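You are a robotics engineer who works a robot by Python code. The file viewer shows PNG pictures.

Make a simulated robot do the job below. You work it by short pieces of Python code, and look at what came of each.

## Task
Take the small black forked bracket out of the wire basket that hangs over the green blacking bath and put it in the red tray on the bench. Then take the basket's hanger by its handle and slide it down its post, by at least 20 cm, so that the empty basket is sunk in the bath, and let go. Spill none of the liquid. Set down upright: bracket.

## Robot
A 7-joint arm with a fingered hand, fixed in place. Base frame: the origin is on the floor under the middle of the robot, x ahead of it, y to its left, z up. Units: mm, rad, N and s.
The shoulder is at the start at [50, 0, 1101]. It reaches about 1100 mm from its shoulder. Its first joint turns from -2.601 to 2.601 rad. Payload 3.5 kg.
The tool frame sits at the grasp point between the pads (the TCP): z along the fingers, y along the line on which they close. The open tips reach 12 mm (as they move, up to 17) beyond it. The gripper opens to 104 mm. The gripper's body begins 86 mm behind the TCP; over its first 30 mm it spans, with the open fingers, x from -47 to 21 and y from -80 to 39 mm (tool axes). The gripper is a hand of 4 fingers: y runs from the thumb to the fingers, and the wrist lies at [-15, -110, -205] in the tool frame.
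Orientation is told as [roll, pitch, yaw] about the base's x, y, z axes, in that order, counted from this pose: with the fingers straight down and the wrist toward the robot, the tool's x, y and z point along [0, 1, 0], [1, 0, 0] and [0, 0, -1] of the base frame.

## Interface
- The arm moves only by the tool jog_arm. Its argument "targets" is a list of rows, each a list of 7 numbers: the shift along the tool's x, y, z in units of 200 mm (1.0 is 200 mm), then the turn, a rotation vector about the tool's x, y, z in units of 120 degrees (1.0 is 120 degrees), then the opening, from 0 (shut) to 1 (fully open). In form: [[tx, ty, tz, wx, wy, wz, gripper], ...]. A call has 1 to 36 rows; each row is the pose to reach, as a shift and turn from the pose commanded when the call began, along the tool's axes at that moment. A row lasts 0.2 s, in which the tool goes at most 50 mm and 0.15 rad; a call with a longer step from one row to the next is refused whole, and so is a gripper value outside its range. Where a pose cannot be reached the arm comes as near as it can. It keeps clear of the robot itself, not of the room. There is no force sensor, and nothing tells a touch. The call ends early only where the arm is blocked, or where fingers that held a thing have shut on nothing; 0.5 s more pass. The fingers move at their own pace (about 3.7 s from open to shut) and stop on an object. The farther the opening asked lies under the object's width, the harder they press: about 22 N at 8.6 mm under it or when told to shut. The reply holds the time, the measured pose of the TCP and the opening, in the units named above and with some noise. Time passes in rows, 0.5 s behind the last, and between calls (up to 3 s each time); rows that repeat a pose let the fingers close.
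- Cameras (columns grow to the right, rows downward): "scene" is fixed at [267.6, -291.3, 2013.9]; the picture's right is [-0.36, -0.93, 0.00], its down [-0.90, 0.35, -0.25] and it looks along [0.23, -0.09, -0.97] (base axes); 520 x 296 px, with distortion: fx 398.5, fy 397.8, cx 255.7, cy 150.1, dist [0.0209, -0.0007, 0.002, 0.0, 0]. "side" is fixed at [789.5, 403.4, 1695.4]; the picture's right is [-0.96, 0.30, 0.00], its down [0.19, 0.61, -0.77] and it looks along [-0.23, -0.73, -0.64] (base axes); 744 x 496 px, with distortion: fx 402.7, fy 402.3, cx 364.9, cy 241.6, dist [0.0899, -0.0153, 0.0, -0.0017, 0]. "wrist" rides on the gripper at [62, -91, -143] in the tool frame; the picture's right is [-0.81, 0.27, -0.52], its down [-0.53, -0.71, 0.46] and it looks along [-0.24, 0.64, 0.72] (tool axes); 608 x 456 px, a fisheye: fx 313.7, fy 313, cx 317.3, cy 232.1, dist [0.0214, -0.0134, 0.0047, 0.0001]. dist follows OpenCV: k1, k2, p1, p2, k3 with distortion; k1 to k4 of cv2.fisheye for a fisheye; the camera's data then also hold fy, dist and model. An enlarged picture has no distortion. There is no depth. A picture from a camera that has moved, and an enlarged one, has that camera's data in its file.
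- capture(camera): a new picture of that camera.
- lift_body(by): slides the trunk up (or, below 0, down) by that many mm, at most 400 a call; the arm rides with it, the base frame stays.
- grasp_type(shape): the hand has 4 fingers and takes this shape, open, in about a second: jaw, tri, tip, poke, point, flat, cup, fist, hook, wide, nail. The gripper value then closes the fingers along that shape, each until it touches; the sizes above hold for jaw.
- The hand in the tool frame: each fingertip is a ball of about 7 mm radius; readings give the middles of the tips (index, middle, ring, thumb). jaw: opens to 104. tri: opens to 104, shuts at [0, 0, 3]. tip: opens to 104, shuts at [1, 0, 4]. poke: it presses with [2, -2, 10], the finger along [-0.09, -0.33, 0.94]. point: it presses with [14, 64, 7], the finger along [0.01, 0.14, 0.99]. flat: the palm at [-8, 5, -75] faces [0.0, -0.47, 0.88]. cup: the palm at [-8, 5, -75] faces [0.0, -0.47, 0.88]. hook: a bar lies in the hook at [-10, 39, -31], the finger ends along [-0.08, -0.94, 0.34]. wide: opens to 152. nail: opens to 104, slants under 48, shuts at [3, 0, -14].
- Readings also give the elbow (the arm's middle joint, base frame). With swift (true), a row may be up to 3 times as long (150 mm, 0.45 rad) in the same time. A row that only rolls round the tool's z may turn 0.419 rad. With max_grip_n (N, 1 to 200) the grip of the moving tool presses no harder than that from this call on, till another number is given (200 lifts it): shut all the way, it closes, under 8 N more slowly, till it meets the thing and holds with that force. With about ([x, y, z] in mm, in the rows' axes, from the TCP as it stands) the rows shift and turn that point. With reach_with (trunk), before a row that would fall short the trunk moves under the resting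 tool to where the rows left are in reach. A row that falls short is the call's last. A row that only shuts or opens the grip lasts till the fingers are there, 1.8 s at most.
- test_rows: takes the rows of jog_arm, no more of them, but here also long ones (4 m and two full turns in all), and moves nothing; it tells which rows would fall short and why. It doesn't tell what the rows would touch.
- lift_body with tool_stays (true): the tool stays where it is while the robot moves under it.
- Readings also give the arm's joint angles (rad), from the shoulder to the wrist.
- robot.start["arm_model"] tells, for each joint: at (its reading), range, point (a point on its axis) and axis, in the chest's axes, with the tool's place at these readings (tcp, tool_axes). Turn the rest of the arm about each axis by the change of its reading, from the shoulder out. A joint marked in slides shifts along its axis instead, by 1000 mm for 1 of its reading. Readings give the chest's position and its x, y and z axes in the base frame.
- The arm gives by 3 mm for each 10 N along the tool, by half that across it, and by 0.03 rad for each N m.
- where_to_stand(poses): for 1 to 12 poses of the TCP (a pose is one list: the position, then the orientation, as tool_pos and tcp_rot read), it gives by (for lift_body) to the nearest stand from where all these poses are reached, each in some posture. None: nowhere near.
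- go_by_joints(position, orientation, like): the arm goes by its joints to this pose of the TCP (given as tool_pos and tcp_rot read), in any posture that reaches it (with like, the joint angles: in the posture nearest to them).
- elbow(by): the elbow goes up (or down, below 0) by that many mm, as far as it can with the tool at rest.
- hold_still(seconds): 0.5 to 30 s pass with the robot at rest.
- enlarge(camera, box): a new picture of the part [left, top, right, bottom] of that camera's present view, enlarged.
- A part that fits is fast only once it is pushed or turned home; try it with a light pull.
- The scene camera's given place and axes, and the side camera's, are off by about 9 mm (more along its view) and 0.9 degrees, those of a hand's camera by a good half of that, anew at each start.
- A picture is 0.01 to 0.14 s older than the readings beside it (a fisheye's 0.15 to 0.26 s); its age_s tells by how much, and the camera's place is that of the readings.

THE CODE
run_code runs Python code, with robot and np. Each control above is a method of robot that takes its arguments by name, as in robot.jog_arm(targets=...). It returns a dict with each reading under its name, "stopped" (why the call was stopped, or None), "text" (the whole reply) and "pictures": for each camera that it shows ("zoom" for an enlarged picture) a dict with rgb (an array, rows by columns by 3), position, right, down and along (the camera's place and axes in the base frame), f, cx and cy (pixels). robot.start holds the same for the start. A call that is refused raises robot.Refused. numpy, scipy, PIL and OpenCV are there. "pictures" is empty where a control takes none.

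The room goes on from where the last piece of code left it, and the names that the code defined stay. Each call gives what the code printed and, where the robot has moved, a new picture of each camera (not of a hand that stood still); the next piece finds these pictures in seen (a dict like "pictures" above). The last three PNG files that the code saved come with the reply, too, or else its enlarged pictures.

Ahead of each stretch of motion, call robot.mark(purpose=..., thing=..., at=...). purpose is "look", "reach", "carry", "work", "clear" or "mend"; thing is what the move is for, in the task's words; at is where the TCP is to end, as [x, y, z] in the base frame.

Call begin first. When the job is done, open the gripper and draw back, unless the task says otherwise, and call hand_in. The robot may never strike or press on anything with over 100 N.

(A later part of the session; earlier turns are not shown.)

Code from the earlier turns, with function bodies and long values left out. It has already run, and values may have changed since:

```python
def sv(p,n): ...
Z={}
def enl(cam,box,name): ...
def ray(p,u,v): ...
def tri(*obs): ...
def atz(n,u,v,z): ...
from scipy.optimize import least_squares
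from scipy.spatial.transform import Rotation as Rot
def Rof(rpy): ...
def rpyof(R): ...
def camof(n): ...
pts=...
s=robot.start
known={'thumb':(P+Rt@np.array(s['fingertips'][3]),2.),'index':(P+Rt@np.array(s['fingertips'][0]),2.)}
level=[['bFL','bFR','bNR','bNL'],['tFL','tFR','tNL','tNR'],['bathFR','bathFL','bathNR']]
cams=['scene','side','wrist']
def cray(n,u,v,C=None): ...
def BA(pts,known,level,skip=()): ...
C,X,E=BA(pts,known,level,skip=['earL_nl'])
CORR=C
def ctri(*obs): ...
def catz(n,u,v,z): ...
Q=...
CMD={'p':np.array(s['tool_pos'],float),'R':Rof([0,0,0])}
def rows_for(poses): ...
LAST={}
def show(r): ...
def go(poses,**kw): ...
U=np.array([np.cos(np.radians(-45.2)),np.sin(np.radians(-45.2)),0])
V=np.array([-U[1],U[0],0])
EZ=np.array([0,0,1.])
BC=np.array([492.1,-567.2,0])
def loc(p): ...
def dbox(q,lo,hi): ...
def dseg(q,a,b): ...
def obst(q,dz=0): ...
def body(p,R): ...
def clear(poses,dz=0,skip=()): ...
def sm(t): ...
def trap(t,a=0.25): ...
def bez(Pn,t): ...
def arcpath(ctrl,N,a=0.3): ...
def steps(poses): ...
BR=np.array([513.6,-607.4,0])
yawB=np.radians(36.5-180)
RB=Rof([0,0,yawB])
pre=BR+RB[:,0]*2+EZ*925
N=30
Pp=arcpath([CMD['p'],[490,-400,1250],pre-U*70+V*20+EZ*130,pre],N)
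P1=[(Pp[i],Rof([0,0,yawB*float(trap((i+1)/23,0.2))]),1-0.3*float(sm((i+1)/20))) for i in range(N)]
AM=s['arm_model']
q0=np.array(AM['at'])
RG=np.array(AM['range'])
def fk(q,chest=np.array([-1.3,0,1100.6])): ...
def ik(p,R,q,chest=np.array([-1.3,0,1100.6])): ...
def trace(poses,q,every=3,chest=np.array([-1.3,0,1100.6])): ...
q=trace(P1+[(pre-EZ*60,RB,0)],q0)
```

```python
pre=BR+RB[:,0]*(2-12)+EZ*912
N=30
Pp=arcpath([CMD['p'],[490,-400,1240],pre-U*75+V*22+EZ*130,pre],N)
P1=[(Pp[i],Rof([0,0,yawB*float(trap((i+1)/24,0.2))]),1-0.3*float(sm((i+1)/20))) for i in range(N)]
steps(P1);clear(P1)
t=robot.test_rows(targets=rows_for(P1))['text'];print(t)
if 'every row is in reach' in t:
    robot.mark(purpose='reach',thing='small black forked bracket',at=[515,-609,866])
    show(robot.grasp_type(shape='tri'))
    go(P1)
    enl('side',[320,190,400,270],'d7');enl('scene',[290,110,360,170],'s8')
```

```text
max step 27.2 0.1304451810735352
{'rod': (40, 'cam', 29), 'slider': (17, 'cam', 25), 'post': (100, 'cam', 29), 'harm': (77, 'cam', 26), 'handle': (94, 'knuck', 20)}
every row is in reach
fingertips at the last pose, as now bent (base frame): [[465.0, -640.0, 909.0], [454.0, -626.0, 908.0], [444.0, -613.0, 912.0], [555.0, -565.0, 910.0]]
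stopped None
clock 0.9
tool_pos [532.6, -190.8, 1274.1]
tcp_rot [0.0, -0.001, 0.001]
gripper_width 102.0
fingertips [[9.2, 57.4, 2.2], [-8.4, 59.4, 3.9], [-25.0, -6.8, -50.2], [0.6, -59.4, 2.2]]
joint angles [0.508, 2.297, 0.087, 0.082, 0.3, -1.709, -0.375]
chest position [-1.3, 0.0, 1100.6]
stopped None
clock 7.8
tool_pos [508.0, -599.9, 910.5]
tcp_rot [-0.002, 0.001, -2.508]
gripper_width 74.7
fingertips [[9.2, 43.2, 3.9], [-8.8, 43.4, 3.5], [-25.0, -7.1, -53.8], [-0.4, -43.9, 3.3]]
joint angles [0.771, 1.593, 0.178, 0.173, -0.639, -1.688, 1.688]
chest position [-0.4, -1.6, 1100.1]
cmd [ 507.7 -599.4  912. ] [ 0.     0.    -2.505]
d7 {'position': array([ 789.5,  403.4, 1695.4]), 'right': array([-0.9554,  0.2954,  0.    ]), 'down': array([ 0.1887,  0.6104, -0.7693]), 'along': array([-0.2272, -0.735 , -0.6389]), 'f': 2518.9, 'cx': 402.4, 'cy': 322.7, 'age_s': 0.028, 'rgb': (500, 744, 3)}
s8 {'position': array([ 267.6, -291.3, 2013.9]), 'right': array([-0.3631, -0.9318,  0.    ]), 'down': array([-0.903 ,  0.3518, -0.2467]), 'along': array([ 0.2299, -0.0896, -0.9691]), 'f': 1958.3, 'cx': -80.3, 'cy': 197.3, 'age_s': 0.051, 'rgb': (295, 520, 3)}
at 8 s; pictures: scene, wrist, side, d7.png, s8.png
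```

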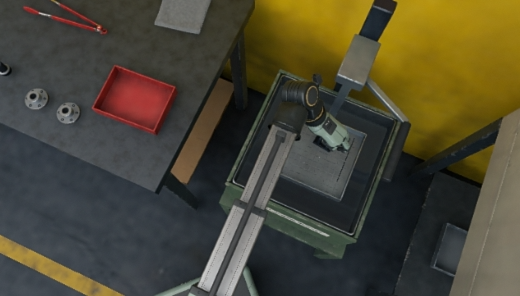

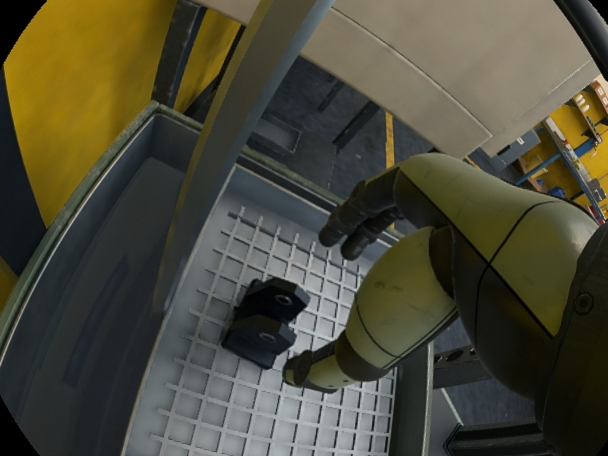

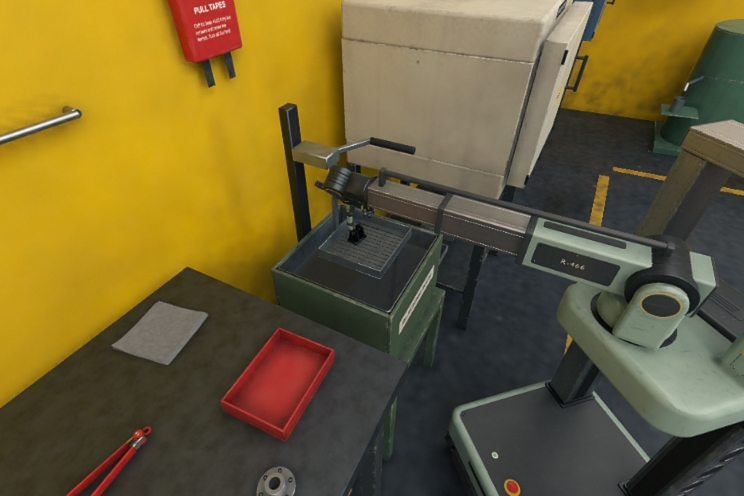

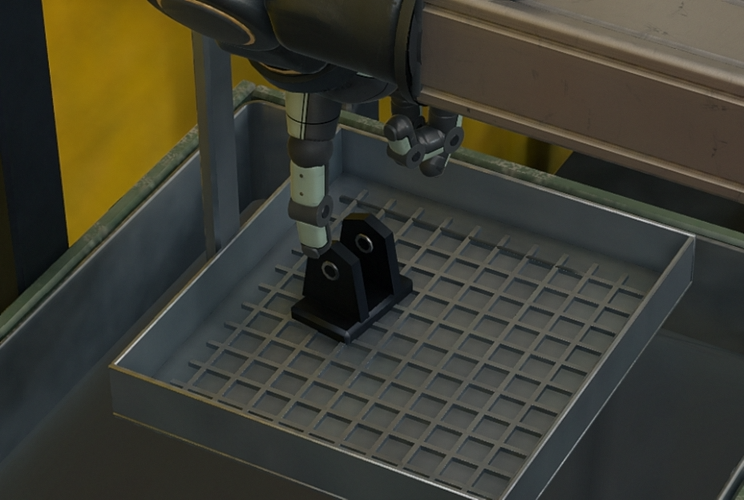

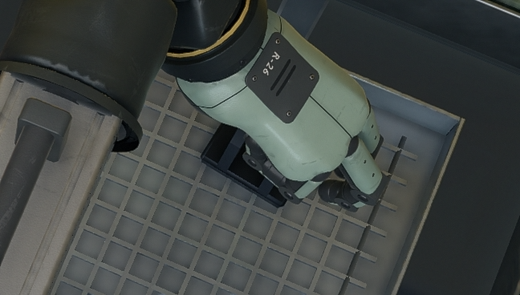

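```python
for c,p in seen.items():
    if c in cams: Z[c+'1']=p
enl('wrist',[205,255,330,380],'w5');enl('side',[355,125,430,170],'d8');enl('scene',[80,55,190,140],'s9')
def cproj(n,X):
    p=Z[n];c=CORR[camof(n)];B=np.array([p['right'],p['down'],p['along']]).T
    d=Rot.from_rotvec(c[3:]).inv().apply(B.T@(np.array(X)-p['position'])-c[:3])
    return (round(p['cx']+p['f']*d[0]/d[2]),round(p['cy']+p['f']*d[1]/d[2]))
for k in ['holeL','holeR','brNL','brFL']: print(k,cproj('w5',X[k]))
print([cproj('w5',x) for x in [[528.2,-596.7,884.1],[522.4,-600.6,884.3],[504.6,-613.5,884.3],[499,-618.5,883.3]]])
r=LAST['r'];th=np.array(r['tool_pos'])+Rof(r['tcp_rot'])@np.array(r['fingertips'][3]);print(th,cproj('d7',th),cproj('w5',th))
```

```text
w5 {'position': array([ 618.2, -596.6, 1054.1]), 'right': array([-0.7045,  0.486 ,  0.5172]), 'down': array([ 0.2569,  0.8539, -0.4525]), 'along': array([-0.6615, -0.1859, -0.7265]), 'f': 1322.5, 'cx': 541.6, 'cy': -97.1, 'age_s': 0.183, 'rgb': (608, 608, 3)}
d8 {'position': array([ 789.5,  403.4, 1695.4]), 'right': array([-0.9554,  0.2954,  0.    ]), 'down': array([ 0.1887,  0.6104, -0.7693]), 'along': array([-0.2272, -0.735 , -0.6389]), 'f': 4008.9, 'cx': 98.0, 'cy': 1181.6, 'age_s': 0.028, 'rgb': (500, 744, 3)}
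s9 {'position': array([ 267.6, -291.3, 2013.9]), 'right': array([-0.3631, -0.9318,  0.    ]), 'down': array([-0.903 ,  0.3518, -0.2467]), 'along': array([ 0.2299, -0.0896, -0.9691]), 'f': 1382.9, 'cx': 677.5, 'cy': 330.5, 'age_s': 0.051, 'rgb': (295, 520, 3)}
holeL (337, 328)
holeR (413, 164)
brNL (352, 490)
brFL (144, 385)
[(390, 308), (410, 263), (462, 134), (470, 94)]
[ 543.14117703 -573.57965136  907.24470824] (313, 243) (469, 509)
at 8 s; pictures: w5.png, d8.png, s9.png
```

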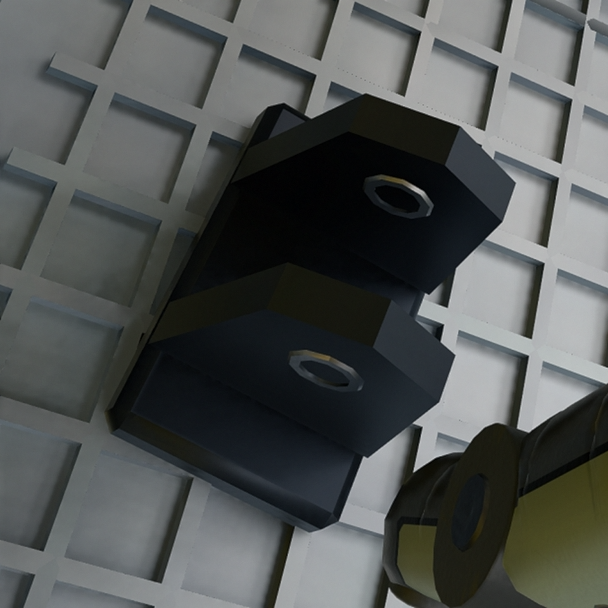

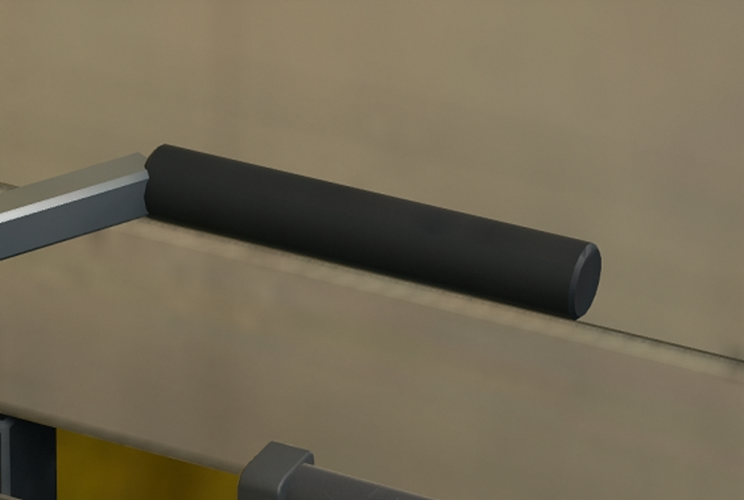

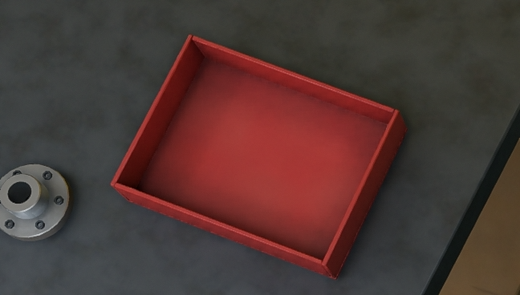

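```python
pts['holeL']=[('d5',313,254),('w2',318,314),('w5',326,371)]
pts['holeR']=[('d5',400,185),('w2',357,455),('w5',398,196)]
pts['aLL']=[('d5',312,195),('s6',233,79),('w2',364,322),('w5',373,347)]
pts['aLR']=[('d5',333,177),('s6',254,93),('w2',373,356),('w5',391,300)]
pts['aRL']=[('d5',401,124),('s6',322,134),('w2',405,464),('w5',445,165)]
pts['aRR']=[('d5',419,109),('s6',345,147),('w2',415,501),('w5',459,126)]
pts['sLL']=[('d5',366,241),('s6',206,127),('w2',306,343),('w5',440,401)]
pts['sLR']=[('d5',388,225),('s6',227,140),('w2',314,379),('w5',455,356)]
pts['sRL']=[('d5',456,172),('s6',296,180),('w2',346,488),('w5',503,221)]
pts['sRR']=[('d5',474,155),('s6',317,193),('w2',356,525),('w5',516,182)]
pts['bFR']=[('s1',463,119),('d1',335,72),('w1',258,414),('wrist1',236,164)]
pts['bathFR']=[('s5',393,91),('d2',346,283),('w1',302,417),('wrist1',153,100)]
pts['tNR']=[('d3',590,134),('w3',252,501),('s9',326,264)]
pts['thumb1']=[('d7',315,243)]
known['thumb1']=(th,2.)
pts['hend']=[('d8',587,281),('s3',248,265)]
pts['hstart']=[('d8',158,180),('s3',308,101)]
C,X,E=BA(pts,known,level,skip=['earL_nl','bathNR'][:1])
CORR=C
for c in C: print(c,C[c].round(4))
for k in X: print(k,X[k].round(1),E[k])
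cen=(X['aLL']+X['aLR']+X['aRL']+X['aRR'])/4;d=X['aLL']-X['aRR']+X['sLL']-X['sRR']
print(cen,np.degrees(np.arctan2(d[1],d[0])),np.linalg.norm(d)/2)
print(ctri(('d5',357,445),('w2',165,285)))
print('tray floor',ctri(('d3',390,90),('s9',388,125),('w3',503,425)),ctri(('s9',204,57),('w3',381,134)),ctri(('d3',593,174),('w3',230,539),('s9',335,279)))
```

```text
scene [-4.2706e+00 -9.0070e-01  5.0320e-01  1.5500e-02 -2.7000e-03 -6.6000e-03]
side [-3.8570e+00  1.7283e+00 -4.3700e-02 -1.9000e-03 -5.1000e-03  1.6000e-03]
wrist [-2.0528e+00 -3.3533e+00  4.8529e+00  1.5000e-03 -6.2000e-03 -1.1000e-03]
bFL [ 655.6 -559.2  864.8] [0.9, 0.4, 1.2]
bFR [ 488.7 -726.9  864.8] [0.5, 0.4, 1.3, 1.0]
bNR [ 334.1 -572.7  864.6] [1.7, 0.1, 1.1]
bNL [ 503.3 -403.5  864.3] [0.5, 1.2, 0.7]
tFL [946.  -92.8 921.9] [0.7, 0.3, 0.5]
tFR [ 814.  -239.2  921.9] [0.6, 0.5, 0.1]
tNL [835.    6.6 922.7] [0.7, 0.6, 0.3]
tNR [ 703.9 -139.5  922.1] [0.2, 0.8, 1.0]
tNRb [ 704.5 -140.2  881. ] [0.4, 0.4]
tNLb [837.    6.2 883.1] [0.5, 0.5]
hstart [ 429.9 -728.2 1119.7] [0.3, 0.4]
brNL [ 528.8 -573.3  842.8] [0.3, 0.6, 0.9]
brNR [ 483.2 -607.6  841.8] [0.3, 0.3, 0.5]
brFL [ 550.8 -603.1  842.3] [0.5, 0.3, 0.4]
holeL [ 531.4 -595.2  869.8] [0.2, 0.2, 0.0]
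holeR [ 508.  -612.3  869.3] [0.2, 0.1, 0.0]
bathFR [ 508.7 -878.9  799. ] [2.0, 3.0, 0.9, 1.4]
bathFL [ 807.9 -582.   799.1] [1.0, 0.4]
bathNR [ 209.3 -583.1  798.8] [6.4, 2.1]
thumb [ 472.8 -191.6 1272.6] [0.3, 1.4]
index [ 590.6 -185.4 1271.2] [0.7]
aLL [ 531.4 -595.2  885.6] [0.3, 0.3, 0.4, 0.1]
aLR [ 525.8 -599.2  885.5] [0.1, 0.4, 0.3, 0.2]
aRL [ 508.  -612.2  885.5] [0.4, 0.3, 0.4, 0.2]
aRR [ 502.4 -616.7  884.9] [0.2, 0.2, 0.4, 0.2]
sLL [ 523.1 -584.   879.6] [0.3, 0.4, 0.2, 0.1]
sLR [ 517.3 -588.1  879.1] [0.4, 0.2, 0.1, 0.2]
sRL [ 499.5 -601.2  879.1] [0.3, 0.3, 0.4, 0.1]
sRR [ 494.  -605.4  879.1] [0.2, 0.2, 0.1, 0.1]
thumb1 [ 543.9 -573.7  907.2] [0.8]
hend [ 325.5 -624.7 1119.1] [0.4, 0.6]
[ 516.90651717 -605.80292368  885.37315186] 36.430663435491994 36.11867272608635
(array([ 528.5, -575.8,  833.8]), [0.2, 0.2])
tray floor (array([ 815. , -222.7,  901.3]), [1.0, 2.6, 3.3]) (array([943.1, -92.5, 887.7]), [1.5, 1.5]) (array([ 704.5, -139.3,  881.7]), [0.2, 1.1, 1.1])
at 8 s; pictures: none, as the robot has not moved
```

```python
G=np.array([516.9,-605.8,866.])
robot.mark(purpose='reach',thing='small black forked bracket',at=[float(a) for a in G])
Pp=arcpath([CMD['p'],G+EZ*25,G],7,0.35)
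P2=[(p,RB,0.7) for p in Pp]+[(G,RB,0.0)]*2
clear(P2)
go(P2,max_grip_n=20)
enl('wrist',[230,220,400,390],'w6');enl('side',[320,190,400,270],'d9')
```

```text
{'rod': (30, 'palm', 8), 'slider': (23, 'cam', 0), 'post': (91, 'cam', 8), 'harm': (79, 'cam', 0), 'handle': (131, 'palm2', 0)}
stopped None
clock 12.3
tool_pos [516.8, -607.4, 865.4]
tcp_rot [-0.002, 0.001, -2.508]
gripper_width 27.5
fingertips [[8.9, 20.7, 3.4], [-9.3, 20.6, 3.4], [-25.2, -7.0, -61.2], [0.2, -23.8, 3.9]]
joint angles [0.77, 1.532, 0.183, 0.178, -0.635, -1.641, 1.726]
chest position [-0.3, -1.6, 1100.1]
cmd [ 516.9 -605.8  866. ] [ 0.     0.    -2.505]
w6 {'position': array([ 626.6, -605. , 1008.5]), 'right': array([-0.7031,  0.4878,  0.5174]), 'down': array([ 0.2565,  0.8526, -0.4552]), 'along': array([-0.6632, -0.1873, -0.7246]), 'f': 1003.6, 'cx': 312.4, 'cy': 40.4, 'age_s': 0.169, 'rgb': (608, 608, 3)}
d9 {'position': array([ 789.5,  403.4, 1695.4]), 'right': array([-0.9554,  0.2954,  0.    ]), 'down': array([ 0.1887,  0.6104, -0.7693]), 'along': array([-0.2272, -0.735 , -0.6389]), 'f': 2518.9, 'cx': 402.4, 'cy': 322.7, 'age_s': 0.047, 'rgb': (500, 744, 3)}
at 12 s; pictures: scene, wrist, side, w6.png, d9.png
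```

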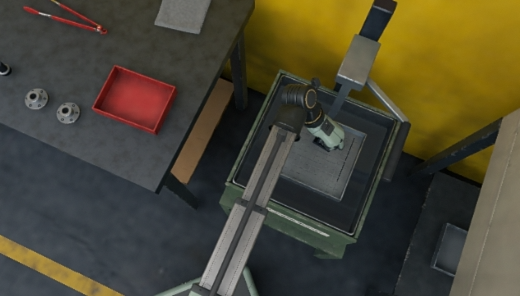

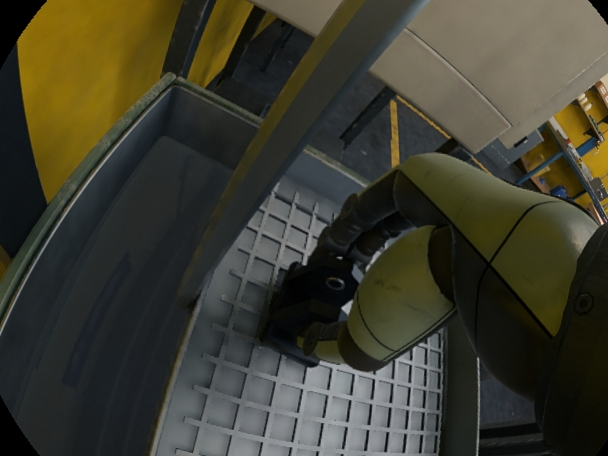

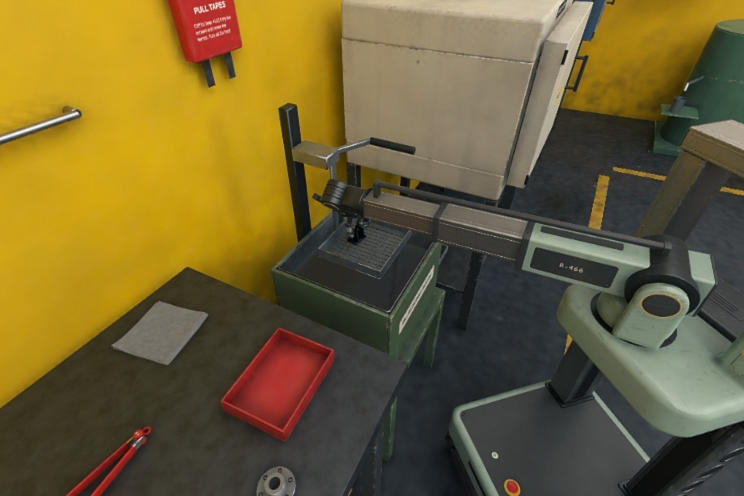

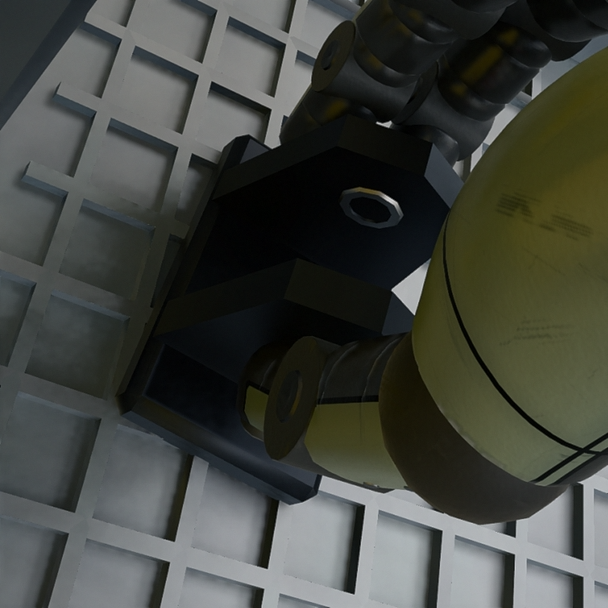

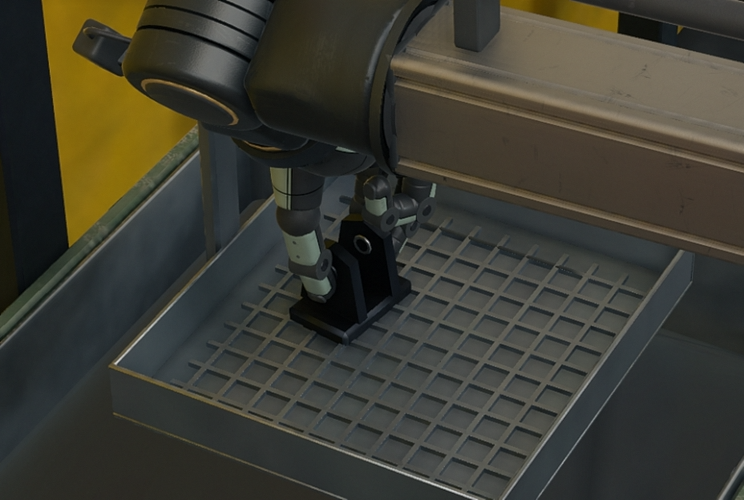

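```python
TC=(X['tFL']+X['tFR']+X['tNL']+X['tNR'])/4;TC[2]=0;print(TC)
yawT=-1.72;RT=Rof([0,0,yawT])
preT=TC+EZ*942
N=34
Pp=arcpath([G,G+EZ*110,G+EZ*170-U*90+V*40,preT-V*120+EZ*110,preT+EZ*110,preT],N,0.35)
P3=[(Pp[i],Rof([0,0,yawB+(yawT-yawB)*float(sm((i+1-8)/22))]),0.) for i in range(N)]
steps(P3);clear(P3);print(Pp.round()[::2]);trace(P3,np.array(LAST['r']['joint angles']),6)
t=robot.test_rows(targets=rows_for(P3))['text'];print(t)
if 'every row is in reach' in t:
    robot.mark(purpose='carry',thing='small black forked bracket',at=[float(TC[0]),float(TC[1]),918.])
    go(P3)
    enl('wrist',[230,220,400,390],'w7');enl('side',[205,300,345,450],'d10');enl('scene',[80,55,190,140],'s10')
```

```text
[ 824.7149164 -116.2293864    0.       ]
max step 31.9 0.053344512872557426
{'rod': (30, 'palm', 1), 'slider': (28, 'cam', 6), 'post': (91, 'cam', 0), 'harm': (84, 'wrist', 3), 'handle': (129, 'knuck', 7)}
[[ 517. -606.  867.]
 [ 517. -605.  878.]
 [ 516. -602.  899.]
 [ 517. -589.  928.]
 [ 524. -560.  959.]
 [ 541. -516.  985.]
 [ 568. -463. 1004.]
 [ 600. -410. 1017.]
 [ 635. -357. 1026.]
 [ 671. -305. 1031.]
 [ 709. -254. 1032.]
 [ 748. -205. 1028.]
 [ 782. -164. 1018.]
 [ 807. -135.  999.]
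 [ 821. -121.  975.]
 [ 824. -117.  954.]
 [ 825. -116.  943.]]
0 [ 517. -606.  867.] [ 0.77  1.53  0.18  0.18 -0.64 -1.64  1.73] 
6 [ 517. -589.  928.] [ 0.75  1.61  0.17  0.17 -0.64 -1.72  1.69] 
12 [ 568. -463. 1004.] [ 0.57  1.72  0.15  0.15 -0.65 -1.85  1.69] 
18 [ 671. -305. 1031.] [ 0.29  1.76  0.15  0.15 -0.66 -1.87  1.65] 
24 [ 782. -164. 1018.] [ 0.07  1.73  0.18  0.18 -0.65 -1.81  1.62] 
30 [ 824. -117.  954.] [ 0.01  1.65  0.19  0.19 -0.65 -1.72  1.64] 
33 [ 825. -116.  942.] [ 0.01  1.63  0.19  0.19 -0.64 -1.7   1.65] 
every row is in reach
fingertips at the last pose, as now bent (base frame): [[831.0, -139.0, 938.0], [813.0, -137.0, 939.0], [801.0, -107.0, 1003.0], [829.0, -94.0, 939.0]]
stopped None
clock 19.7
tool_pos [824.5, -117.3, 941.5]
tcp_rot [-0.001, 0.005, -1.724]
gripper_width 27.6
fingertips [[8.0, 21.5, 3.5], [-8.7, 21.4, 3.3], [-25.2, -4.3, -65.2], [0.2, -23.8, 3.9]]
joint angles [0.009, 1.632, 0.192, 0.187, -0.641, -1.707, 1.648]
chest position [0.7, 0.4, 1100.4]
cmd [ 824.7 -116.2  942. ] [ 0.    0.   -1.72]
w7 {'position': array([ 900.8,  -38.1, 1085.8]), 'right': array([-0.8425, -0.1503,  0.5174]), 'down': array([-0.4186,  0.7872, -0.4529]), 'along': array([-0.3392, -0.5982, -0.726 ]), 'f': 1003.6, 'cx': 312.4, 'cy': 40.4, 'age_s': 0.19, 'rgb': (608, 608, 3)}
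d10 {'position': array([ 789.5,  403.4, 1695.4]), 'right': array([-0.9554,  0.2954,  0.    ]), 'down': array([ 0.1887,  0.6104, -0.7693]), 'along': array([-0.2272, -0.735 , -0.6389]), 'f': 1374.9, 'cx': 673.2, 'cy': -196.4, 'age_s': 0.035, 'rgb': (500, 744, 3)}
s10 {'position': array([ 267.6, -291.3, 2013.9]), 'right': array([-0.3631, -0.9318,  0.    ]), 'down': array([-0.903 ,  0.3518, -0.2467]), 'along': array([ 0.2299, -0.0896, -0.9691]), 'f': 1382.9, 'cx': 677.5, 'cy': 330.5, 'age_s': 0.025, 'rgb': (295, 520, 3)}
at 20 s; pictures: scene, wrist, side, w7.png, d10.png, s10.png
```

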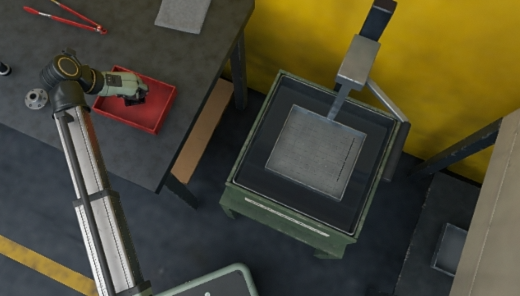

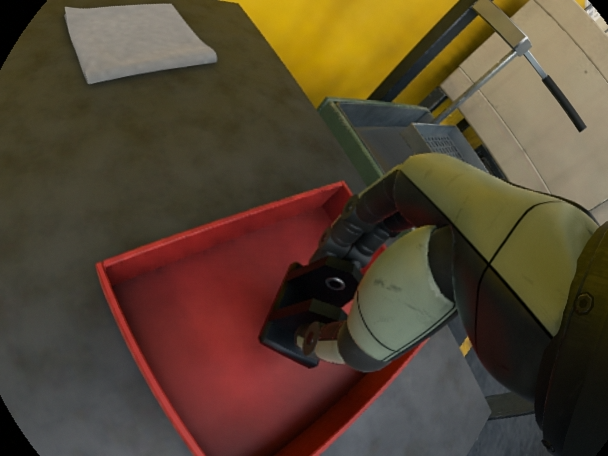

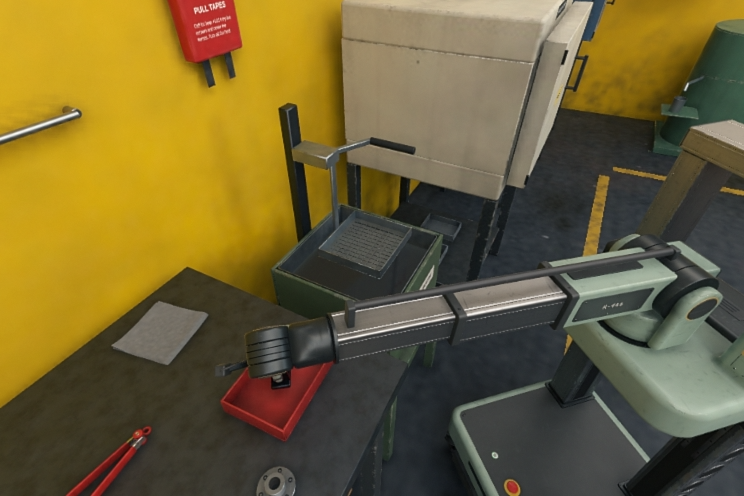

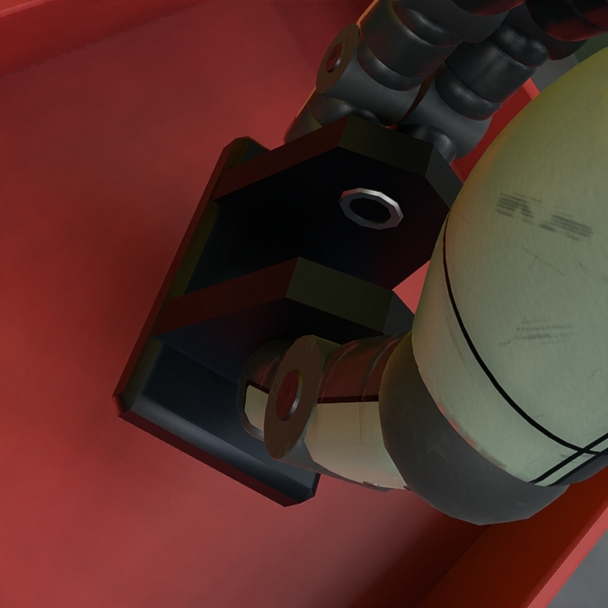

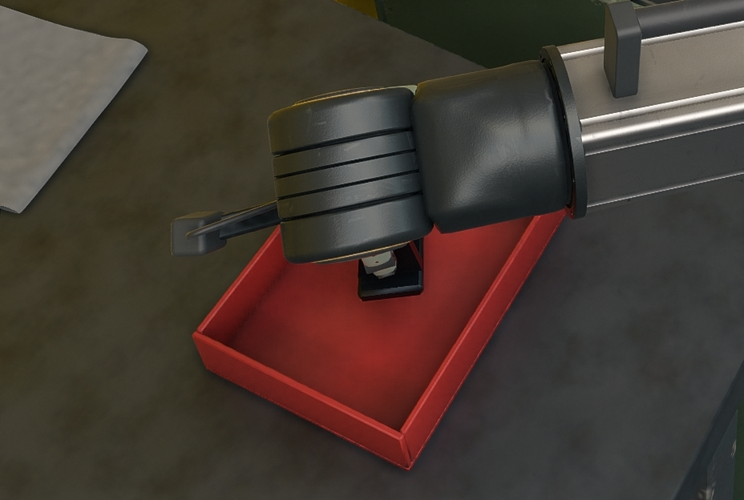

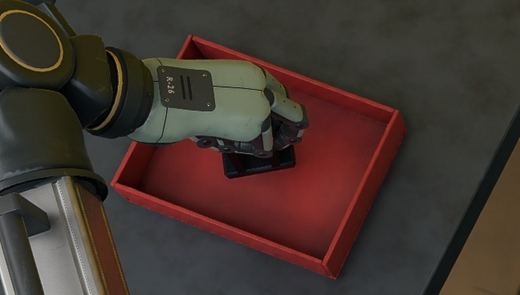

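```python
for c,p in seen.items():
    if c in cams: Z[c+'2']=p
enl('wrist',[85,240,175,330],'w8');enl('wrist',[295,170,375,250],'w9');enl('wrist',[490,25,605,140],'w10')
```

```text
w8 {'position': array([ 900.8,  -38.1, 1085.8]), 'right': array([-0.8425, -0.1503,  0.5174]), 'down': array([-0.4186,  0.7872, -0.4529]), 'along': array([-0.3392, -0.5982, -0.726 ]), 'f': 1334.2, 'cx': 1255.8, 'cy': 20.7, 'age_s': 0.19, 'rgb': (608, 608, 3)}
w9 {'position': array([ 900.8,  -38.1, 1085.8]), 'right': array([-0.8425, -0.1503,  0.5174]), 'down': array([-0.4186,  0.7872, -0.4529]), 'along': array([-0.3392, -0.5982, -0.726 ]), 'f': 2268.1, 'cx': 172.1, 'cy': 468.5, 'age_s': 0.19, 'rgb': (608, 608, 3)}
w10 {'position': array([ 900.8,  -38.1, 1085.8]), 'right': array([-0.8425, -0.1503,  0.5174]), 'down': array([-0.4186,  0.7872, -0.4529]), 'along': array([-0.3392, -0.5982, -0.726 ]), 'f': 596.1, 'cx': -375.7, 'cy': 758.8, 'age_s': 0.19, 'rgb': (608, 608, 3)}
at 20 s; pictures: w8.png, w9.png, w10.png
```

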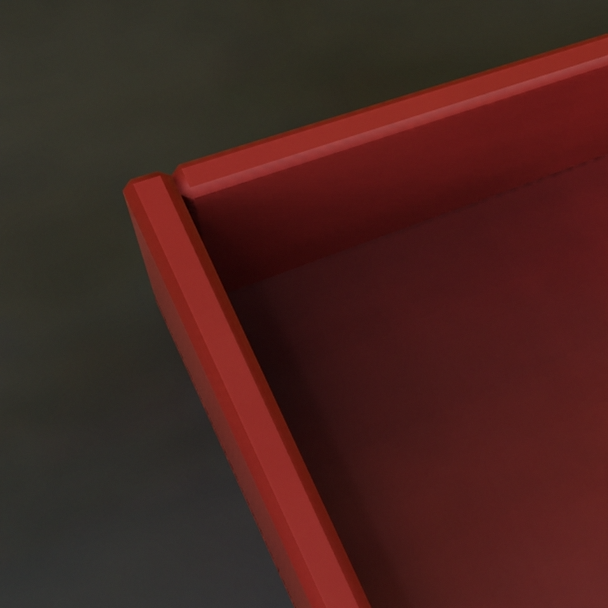

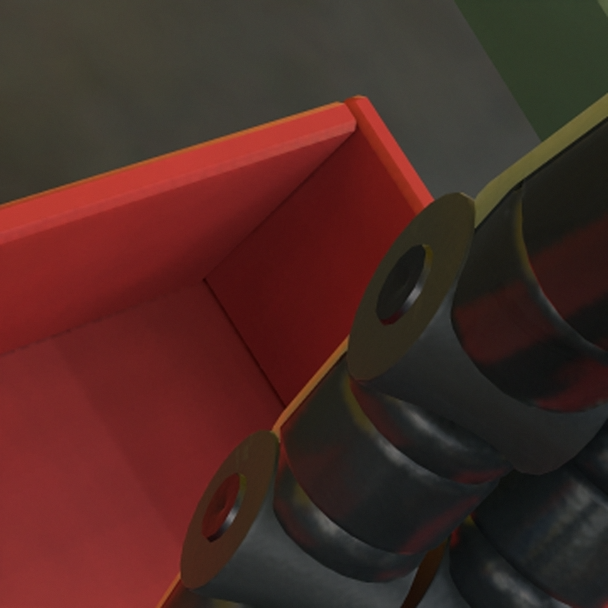

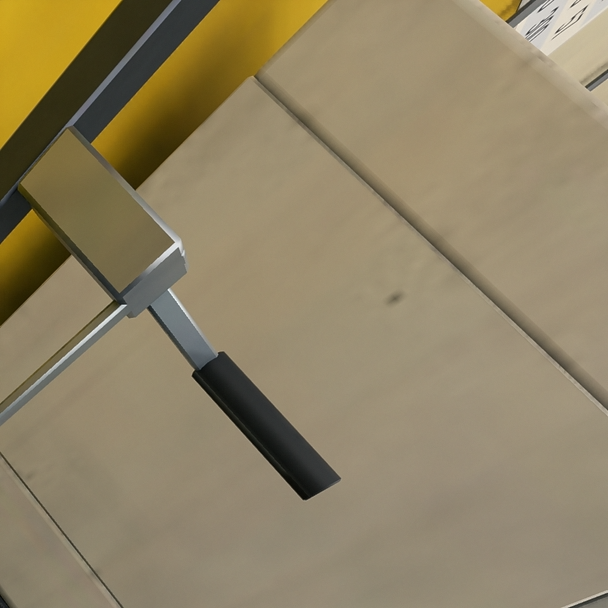

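```python
pts['tFL']=[('s4',187,38),('d3',174,317),('w3',405,91),('w8',131,180)]
pts['tFR']=[('s4',408,117),('d3',383,51),('w3',555,431),('w9',361,97)]
pts['tfloor']=[('d3',390,90),('w9',204,279),('s9',388,125)]
pts['hend']=[('d8',587,281),('s3',248,265),('w10',323,489)]
pts['hstart']=[('d8',158,180),('s3',308,101),('w10',208,363)]
C,X,E=BA(pts,known,level,skip=['earL_nl'])
CORR=C
for c in C: print(c,C[c].round(4))
for k in ['tFL','tFR','tNR','tNRb','tNLb','tfloor','hend','hstart','aLL','aRR','brNL','bFL','bathFR']: print(k,X[k].round(1),E[k])
print(ctri(('d5',357,445),('w2',165,285)))
top=catz('w9',356,124,X['tFR'][2]);print(top)
for z in (882,884,886,888,890): print(z,catz('w9',204,279,z))
print('grid top',ctri(('d5',336,62),('w6',0,0)))
print('held bracket bottom',ctri(('d10',360,301),('w7',113,393)))
```

```text
scene [-5.5961e+00 -1.1539e+00  1.7446e+00  1.4900e-02 -1.6000e-03 -6.9000e-03]
side [-4.0602e+00  2.5219e+00 -1.6898e+00 -1.4000e-03 -4.6000e-03  5.0000e-04]
wrist [-1.1154e+00 -3.2874e+00  5.1964e+00  6.0000e-04 -8.9000e-03 -1.9000e-03]
tFL [945.8 -92.7 920.4] [0.7, 0.8, 0.2, 0.6]
tFR [ 813.6 -239.1  920.7] [0.6, 0.5, 0.1, 0.3]
tNR [ 703.6 -139.5  920.8] [0.2, 0.7, 1.1]
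tNRb [ 704.1 -140.1  879.5] [0.4, 0.4]
tNLb [836.9   6.7 881.4] [0.5, 0.5]
tfloor [ 816.1 -225.7  896.1] [2.0, 1.1, 0.8]
hend [ 325.6 -623.4 1120.4] [0.4, 0.7, 0.8]
hstart [ 429.9 -726.9 1120.7] [0.4, 0.6, 0.6]
aLL [ 531.1 -594.7  885.7] [0.4, 0.3, 0.4, 0.1]
aRR [ 502.1 -616.3  885.1] [0.2, 0.2, 0.4, 0.2]
brNL [ 528.4 -573.   842.8] [0.2, 0.6, 0.8]
bFL [ 655.3 -558.8  864.8] [0.7, 0.3, 1.3]
bathFR [ 508.6 -878.8  798.5] [1.9, 2.6, 0.7, 1.4]
(array([ 528.1, -575.6,  833.6]), [0.2, 0.2])
[ 813.4 -234.6  920.7]
882 [ 811.  -238.7  882. ]
884 [ 811.9 -236.8  884. ]
886 [ 812.8 -234.8  886. ]
888 [ 813.7 -232.9  888. ]
890 [ 814.6 -230.9  890. ]
grid top (array([ 513.3, -692.6,  830. ]), [17.8, 17.8])
held bracket bottom (array([848. , -93.3, 909.9]), [1.3, 1.3])
at 20 s; pictures: none, as the robot has not moved
```

```python
PT=TC+EZ*917.8
P4=[(preT+(PT-preT)*float(sm((i+1)/6)),RT,0.) for i in range(6)]+[(PT,RT,0.)]
go(P4)
enl('wrist',[230,220,400,390],'w11');enl('side',[250,350,320,410],'d11')
```

```text
stopped None
clock 22.1
tool_pos [825.4, -118.3, 917.6]
tcp_rot [-0.001, 0.005, -1.724]
gripper_width 27.6
fingertips [[8.0, 21.5, 3.5], [-8.7, 21.4, 3.3], [-25.2, -4.3, -65.2], [0.2, -23.8, 3.9]]
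joint angles [0.01, 1.6, 0.19, 0.187, -0.639, -1.681, 1.665]
chest position [0.7, 0.4, 1100.4]
cmd [ 824.7 -116.2  917.8] [ 0.    0.   -1.72]
w11 {'position': array([ 901.3,  -37.8, 1061.2]), 'right': array([-0.8413, -0.1512,  0.519 ]), 'down': array([-0.4201,  0.7873, -0.4513]), 'along': array([-0.3404, -0.5977, -0.7259]), 'f': 1003.6, 'cx': 312.4, 'cy': 40.4, 'age_s': 0.17, 'rgb': (608, 608, 3)}
d11 {'position': array([ 789.5,  403.4, 1695.4]), 'right': array([-0.9554,  0.2954,  0.    ]), 'down': array([ 0.1887,  0.6104, -0.7693]), 'along': array([-0.2272, -0.735 , -0.6389]), 'f': 3424.2, 'cx': 1040.5, 'cy': -910.1, 'age_s': 0.048, 'rgb': (500, 744, 3)}
at 22 s; pictures: scene, wrist, side, w11.png, d11.png
```

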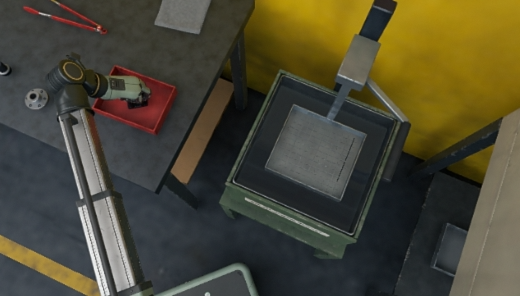

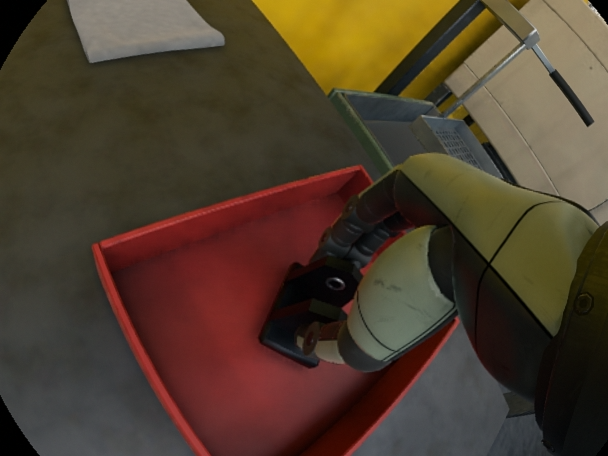

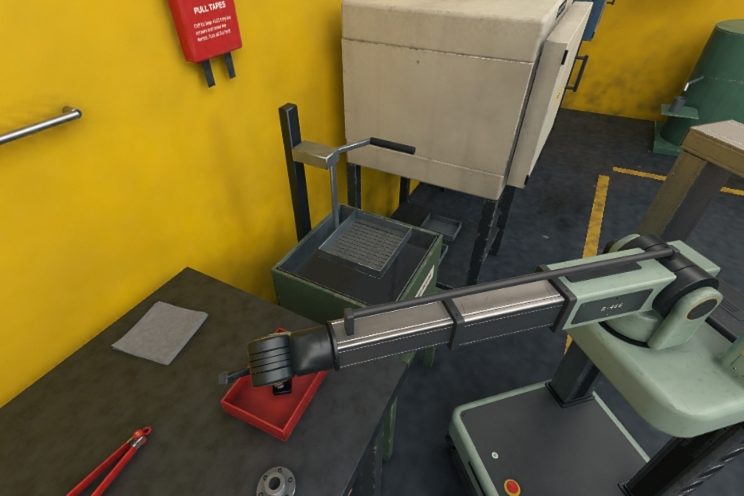

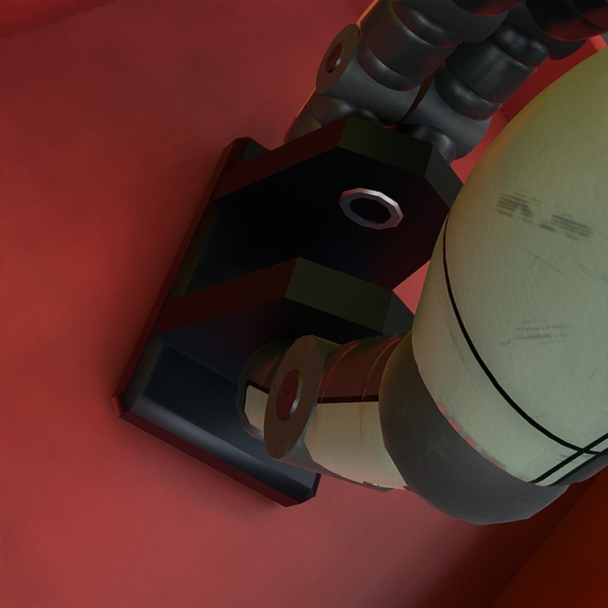

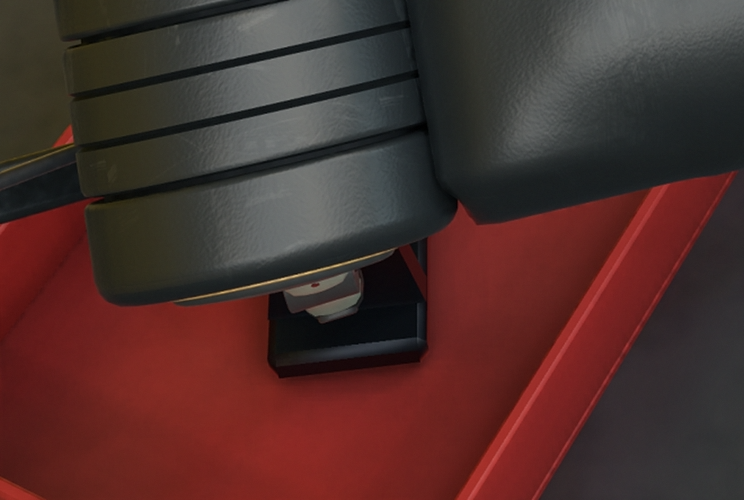

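```python
HD=(X['hstart']-X['hend']);print(np.degrees(np.arctan2(HD[1],HD[0])),np.linalg.norm(HD))
HC=(X['hstart']+X['hend'])/2;print(HC,loc(HC))
yawH=np.radians(-135);RH=Rof([0,0,yawH])
GH=HC+U*10+EZ*2
preH=GH+EZ*48
PT2=TC+EZ*916
N=34
Pp=arcpath([PT2,PT2+EZ*130,PT2+EZ*230-V*60,preH+V*300-U*60+EZ*50,preH+V*30+EZ*60,preH],N,0.3)
P5=[(Pp[i],Rof([0,0,yawT+(yawH-yawT)*float(sm((i+1-10)/22))]),0.68) for i in range(N)]
steps(P5);clear(P5);print(Pp.round()[::2]);trace(P5,np.array(LAST['r']['joint angles']),3)
print(robot.test_rows(targets=rows_for(P5+[(GH,RH,.6),(GH-EZ*250,RH,.6)]))['text'])
print('oven corner',ctri(('side0',504,177),('scene0',505,117)),ctri(('side0',499,199),('scene0',505,117)))
```

```text
-44.784183177777344 146.92618236094376
[ 377.76530025 -675.13879481 1120.54726233] [  -3.97393069 -157.18592452 1120.54726233]
max step 35.9 0.043257401474385886
{'rod': (138, 'thumbtip', 27), 'slider': (114, 'thumbtip', 30), 'post': (148, 'cam', 33), 'harm': (75, 'fing', 33), 'handle': (44, 'fing', 33)}
[[ 825. -116.  918.]
 [ 824. -117.  932.]
 [ 822. -119.  960.]
 [ 814. -128. 1000.]
 [ 793. -152. 1046.]
 [ 758. -194. 1089.]
 [ 717. -243. 1122.]
 [ 675. -295. 1147.]
 [ 633. -349. 1167.]
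 [ 590. -405. 1182.]
 [ 547. -461. 1194.]
 [ 505. -518. 1201.]
 [ 464. -574. 1204.]
 [ 431. -620. 1201.]
 [ 407. -653. 1193.]
 [ 392. -674. 1182.]
 [ 385. -682. 1172.]]
0 [ 825. -116.  918.] [ 0.01  1.6   0.19  0.19 -0.64 -1.68  1.67] 
3 [ 824. -117.  944.] [ 0.01  1.63  0.19  0.19 -0.65 -1.71  1.65] 
6 [ 814. -128. 1000.] [ 0.02  1.71  0.19  0.19 -0.65 -1.75  1.59] 
9 [ 777. -171. 1068.] [ 0.08  1.8   0.18  0.18 -0.66 -1.8   1.48] 
12 [ 717. -243. 1122.] [ 0.19  1.89  0.16  0.16 -0.67 -1.82  1.37] 
15 [ 654. -322. 1158.] [ 0.33  1.95  0.15  0.15 -0.67 -1.83  1.29] 
18 [ 590. -405. 1182.] [ 0.48  1.99  0.15  0.15 -0.67 -1.85  1.23] 
21 [ 526. -490. 1198.] [ 0.64  2.01  0.16  0.16 -0.67 -1.84  1.2 ] 
24 [ 464. -574. 1204.] [ 0.79  2.    0.17  0.17 -0.66 -1.82  1.18] 
27 [ 418. -638. 1198.] [ 0.9   1.98  0.18  0.18 -0.65 -1.8   1.19] 
30 [ 392. -674. 1182.] [ 0.96  1.95  0.18  0.18 -0.65 -1.77  1.2 ] 
33 [ 385. -682. 1171.] [ 0.97  1.94  0.18  0.18 -0.64 -1.75  1.2 ] 
every row is in reach
fingertips at the last pose, as now bent (base frame): [[376.0, -704.0, 869.0], [364.0, -692.0, 869.0], [370.0, -663.0, 938.0], [402.0, -666.0, 870.0]]
oven corner (array([ 242.5, -580.5, 1253. ]), [236.9, 236.9]) (array([ 250.3, -581.9, 1209.9]), [258.0, 258.0])
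at 22 s; pictures: scene, wrist, side
```

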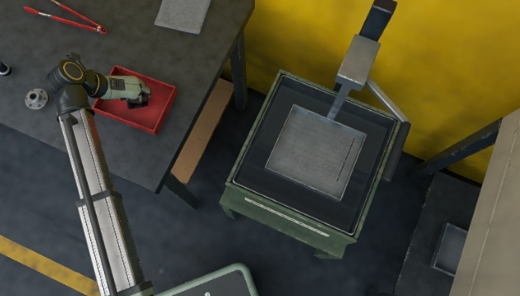

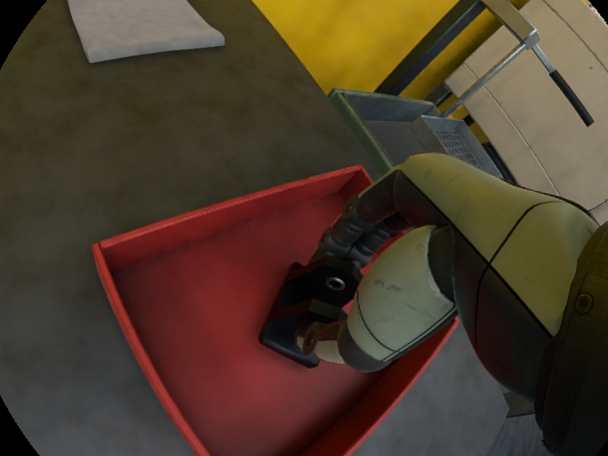

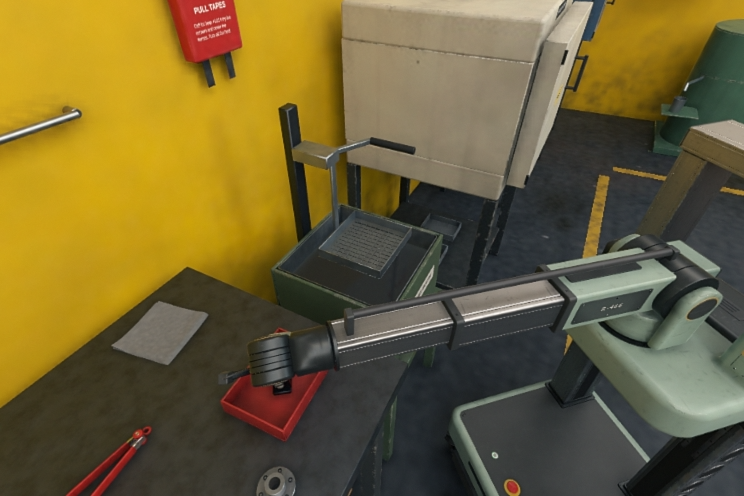

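```python
go([(PT2,RT,0.),(PT2,RT,0.62)])
robot.mark(purpose='reach',thing="handle of the basket's hanger",at=[float(a) for a in GH])
P5=[(p,R,0.62) for p,R,g in P5]
go(P5)
enl('wrist',[180,180,420,420],'w12');enl('side',[205,315,345,450],'d12');enl('side',[335,80,435,170],'d13')
```

```text
stopped None
clock 24.2
tool_pos [823.6, -118.3, 917.2]
tcp_rot [-0.001, 0.005, -1.724]
gripper_width 63.9
fingertips [[7.9, 39.5, 3.7], [-9.0, 38.8, 4.1], [-24.5, -7.0, -55.7], [-0.2, -40.6, 2.4]]
joint angles [0.01, 1.599, 0.19, 0.187, -0.639, -1.679, 1.667]
chest position [0.5, 0.5, 1100.4]
cmd [ 824.7 -116.2  916. ] [ 0.    0.   -1.72]
stopped None
clock 32.4
tool_pos [385.5, -683.0, 1169.3]
tcp_rot [0.0, 0.003, -2.353]
gripper_width 64.6
fingertips [[7.9, 39.5, 3.7], [-9.0, 38.8, 4.1], [-24.9, -7.5, -54.9], [0.4, -41.2, 3.4]]
joint angles [0.976, 1.937, 0.187, 0.183, -0.642, -1.751, 1.201]
chest position [-0.9, -0.3, 1100.4]
cmd [ 384.8 -682.2 1170.5] [ 0.     0.    -2.356]
w12 {'position': array([ 492.9, -664.2, 1313.3]), 'right': array([-0.7695,  0.3782,  0.5146]), 'down': array([ 0.1287,  0.881 , -0.4551]), 'along': array([-0.6256, -0.2839, -0.7266]), 'f': 660.6, 'cx': 352.8, 'cy': 120.8, 'age_s': 0.169, 'rgb': (608, 608, 3)}
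d12 {'position': array([ 789.5,  403.4, 1695.4]), 'right': array([-0.9554,  0.2954,  0.    ]), 'down': array([ 0.1887,  0.6104, -0.7693]), 'along': array([-0.2272, -0.735 , -0.6389]), 'f': 1528.3, 'cx': 706.5, 'cy': -274.0, 'age_s': 0.047, 'rgb': (500, 744, 3)}
d13 {'position': array([ 789.5,  403.4, 1695.4]), 'right': array([-0.9554,  0.2954,  0.    ]), 'down': array([ 0.1887,  0.6104, -0.7693]), 'along': array([-0.2272, -0.735 , -0.6389]), 'f': 2282.8, 'cx': 258.3, 'cy': 904.5, 'age_s': 0.047, 'rgb': (500, 744, 3)}
at 32 s; pictures: scene, wrist, side, w12.png, d12.png, d13.png
```

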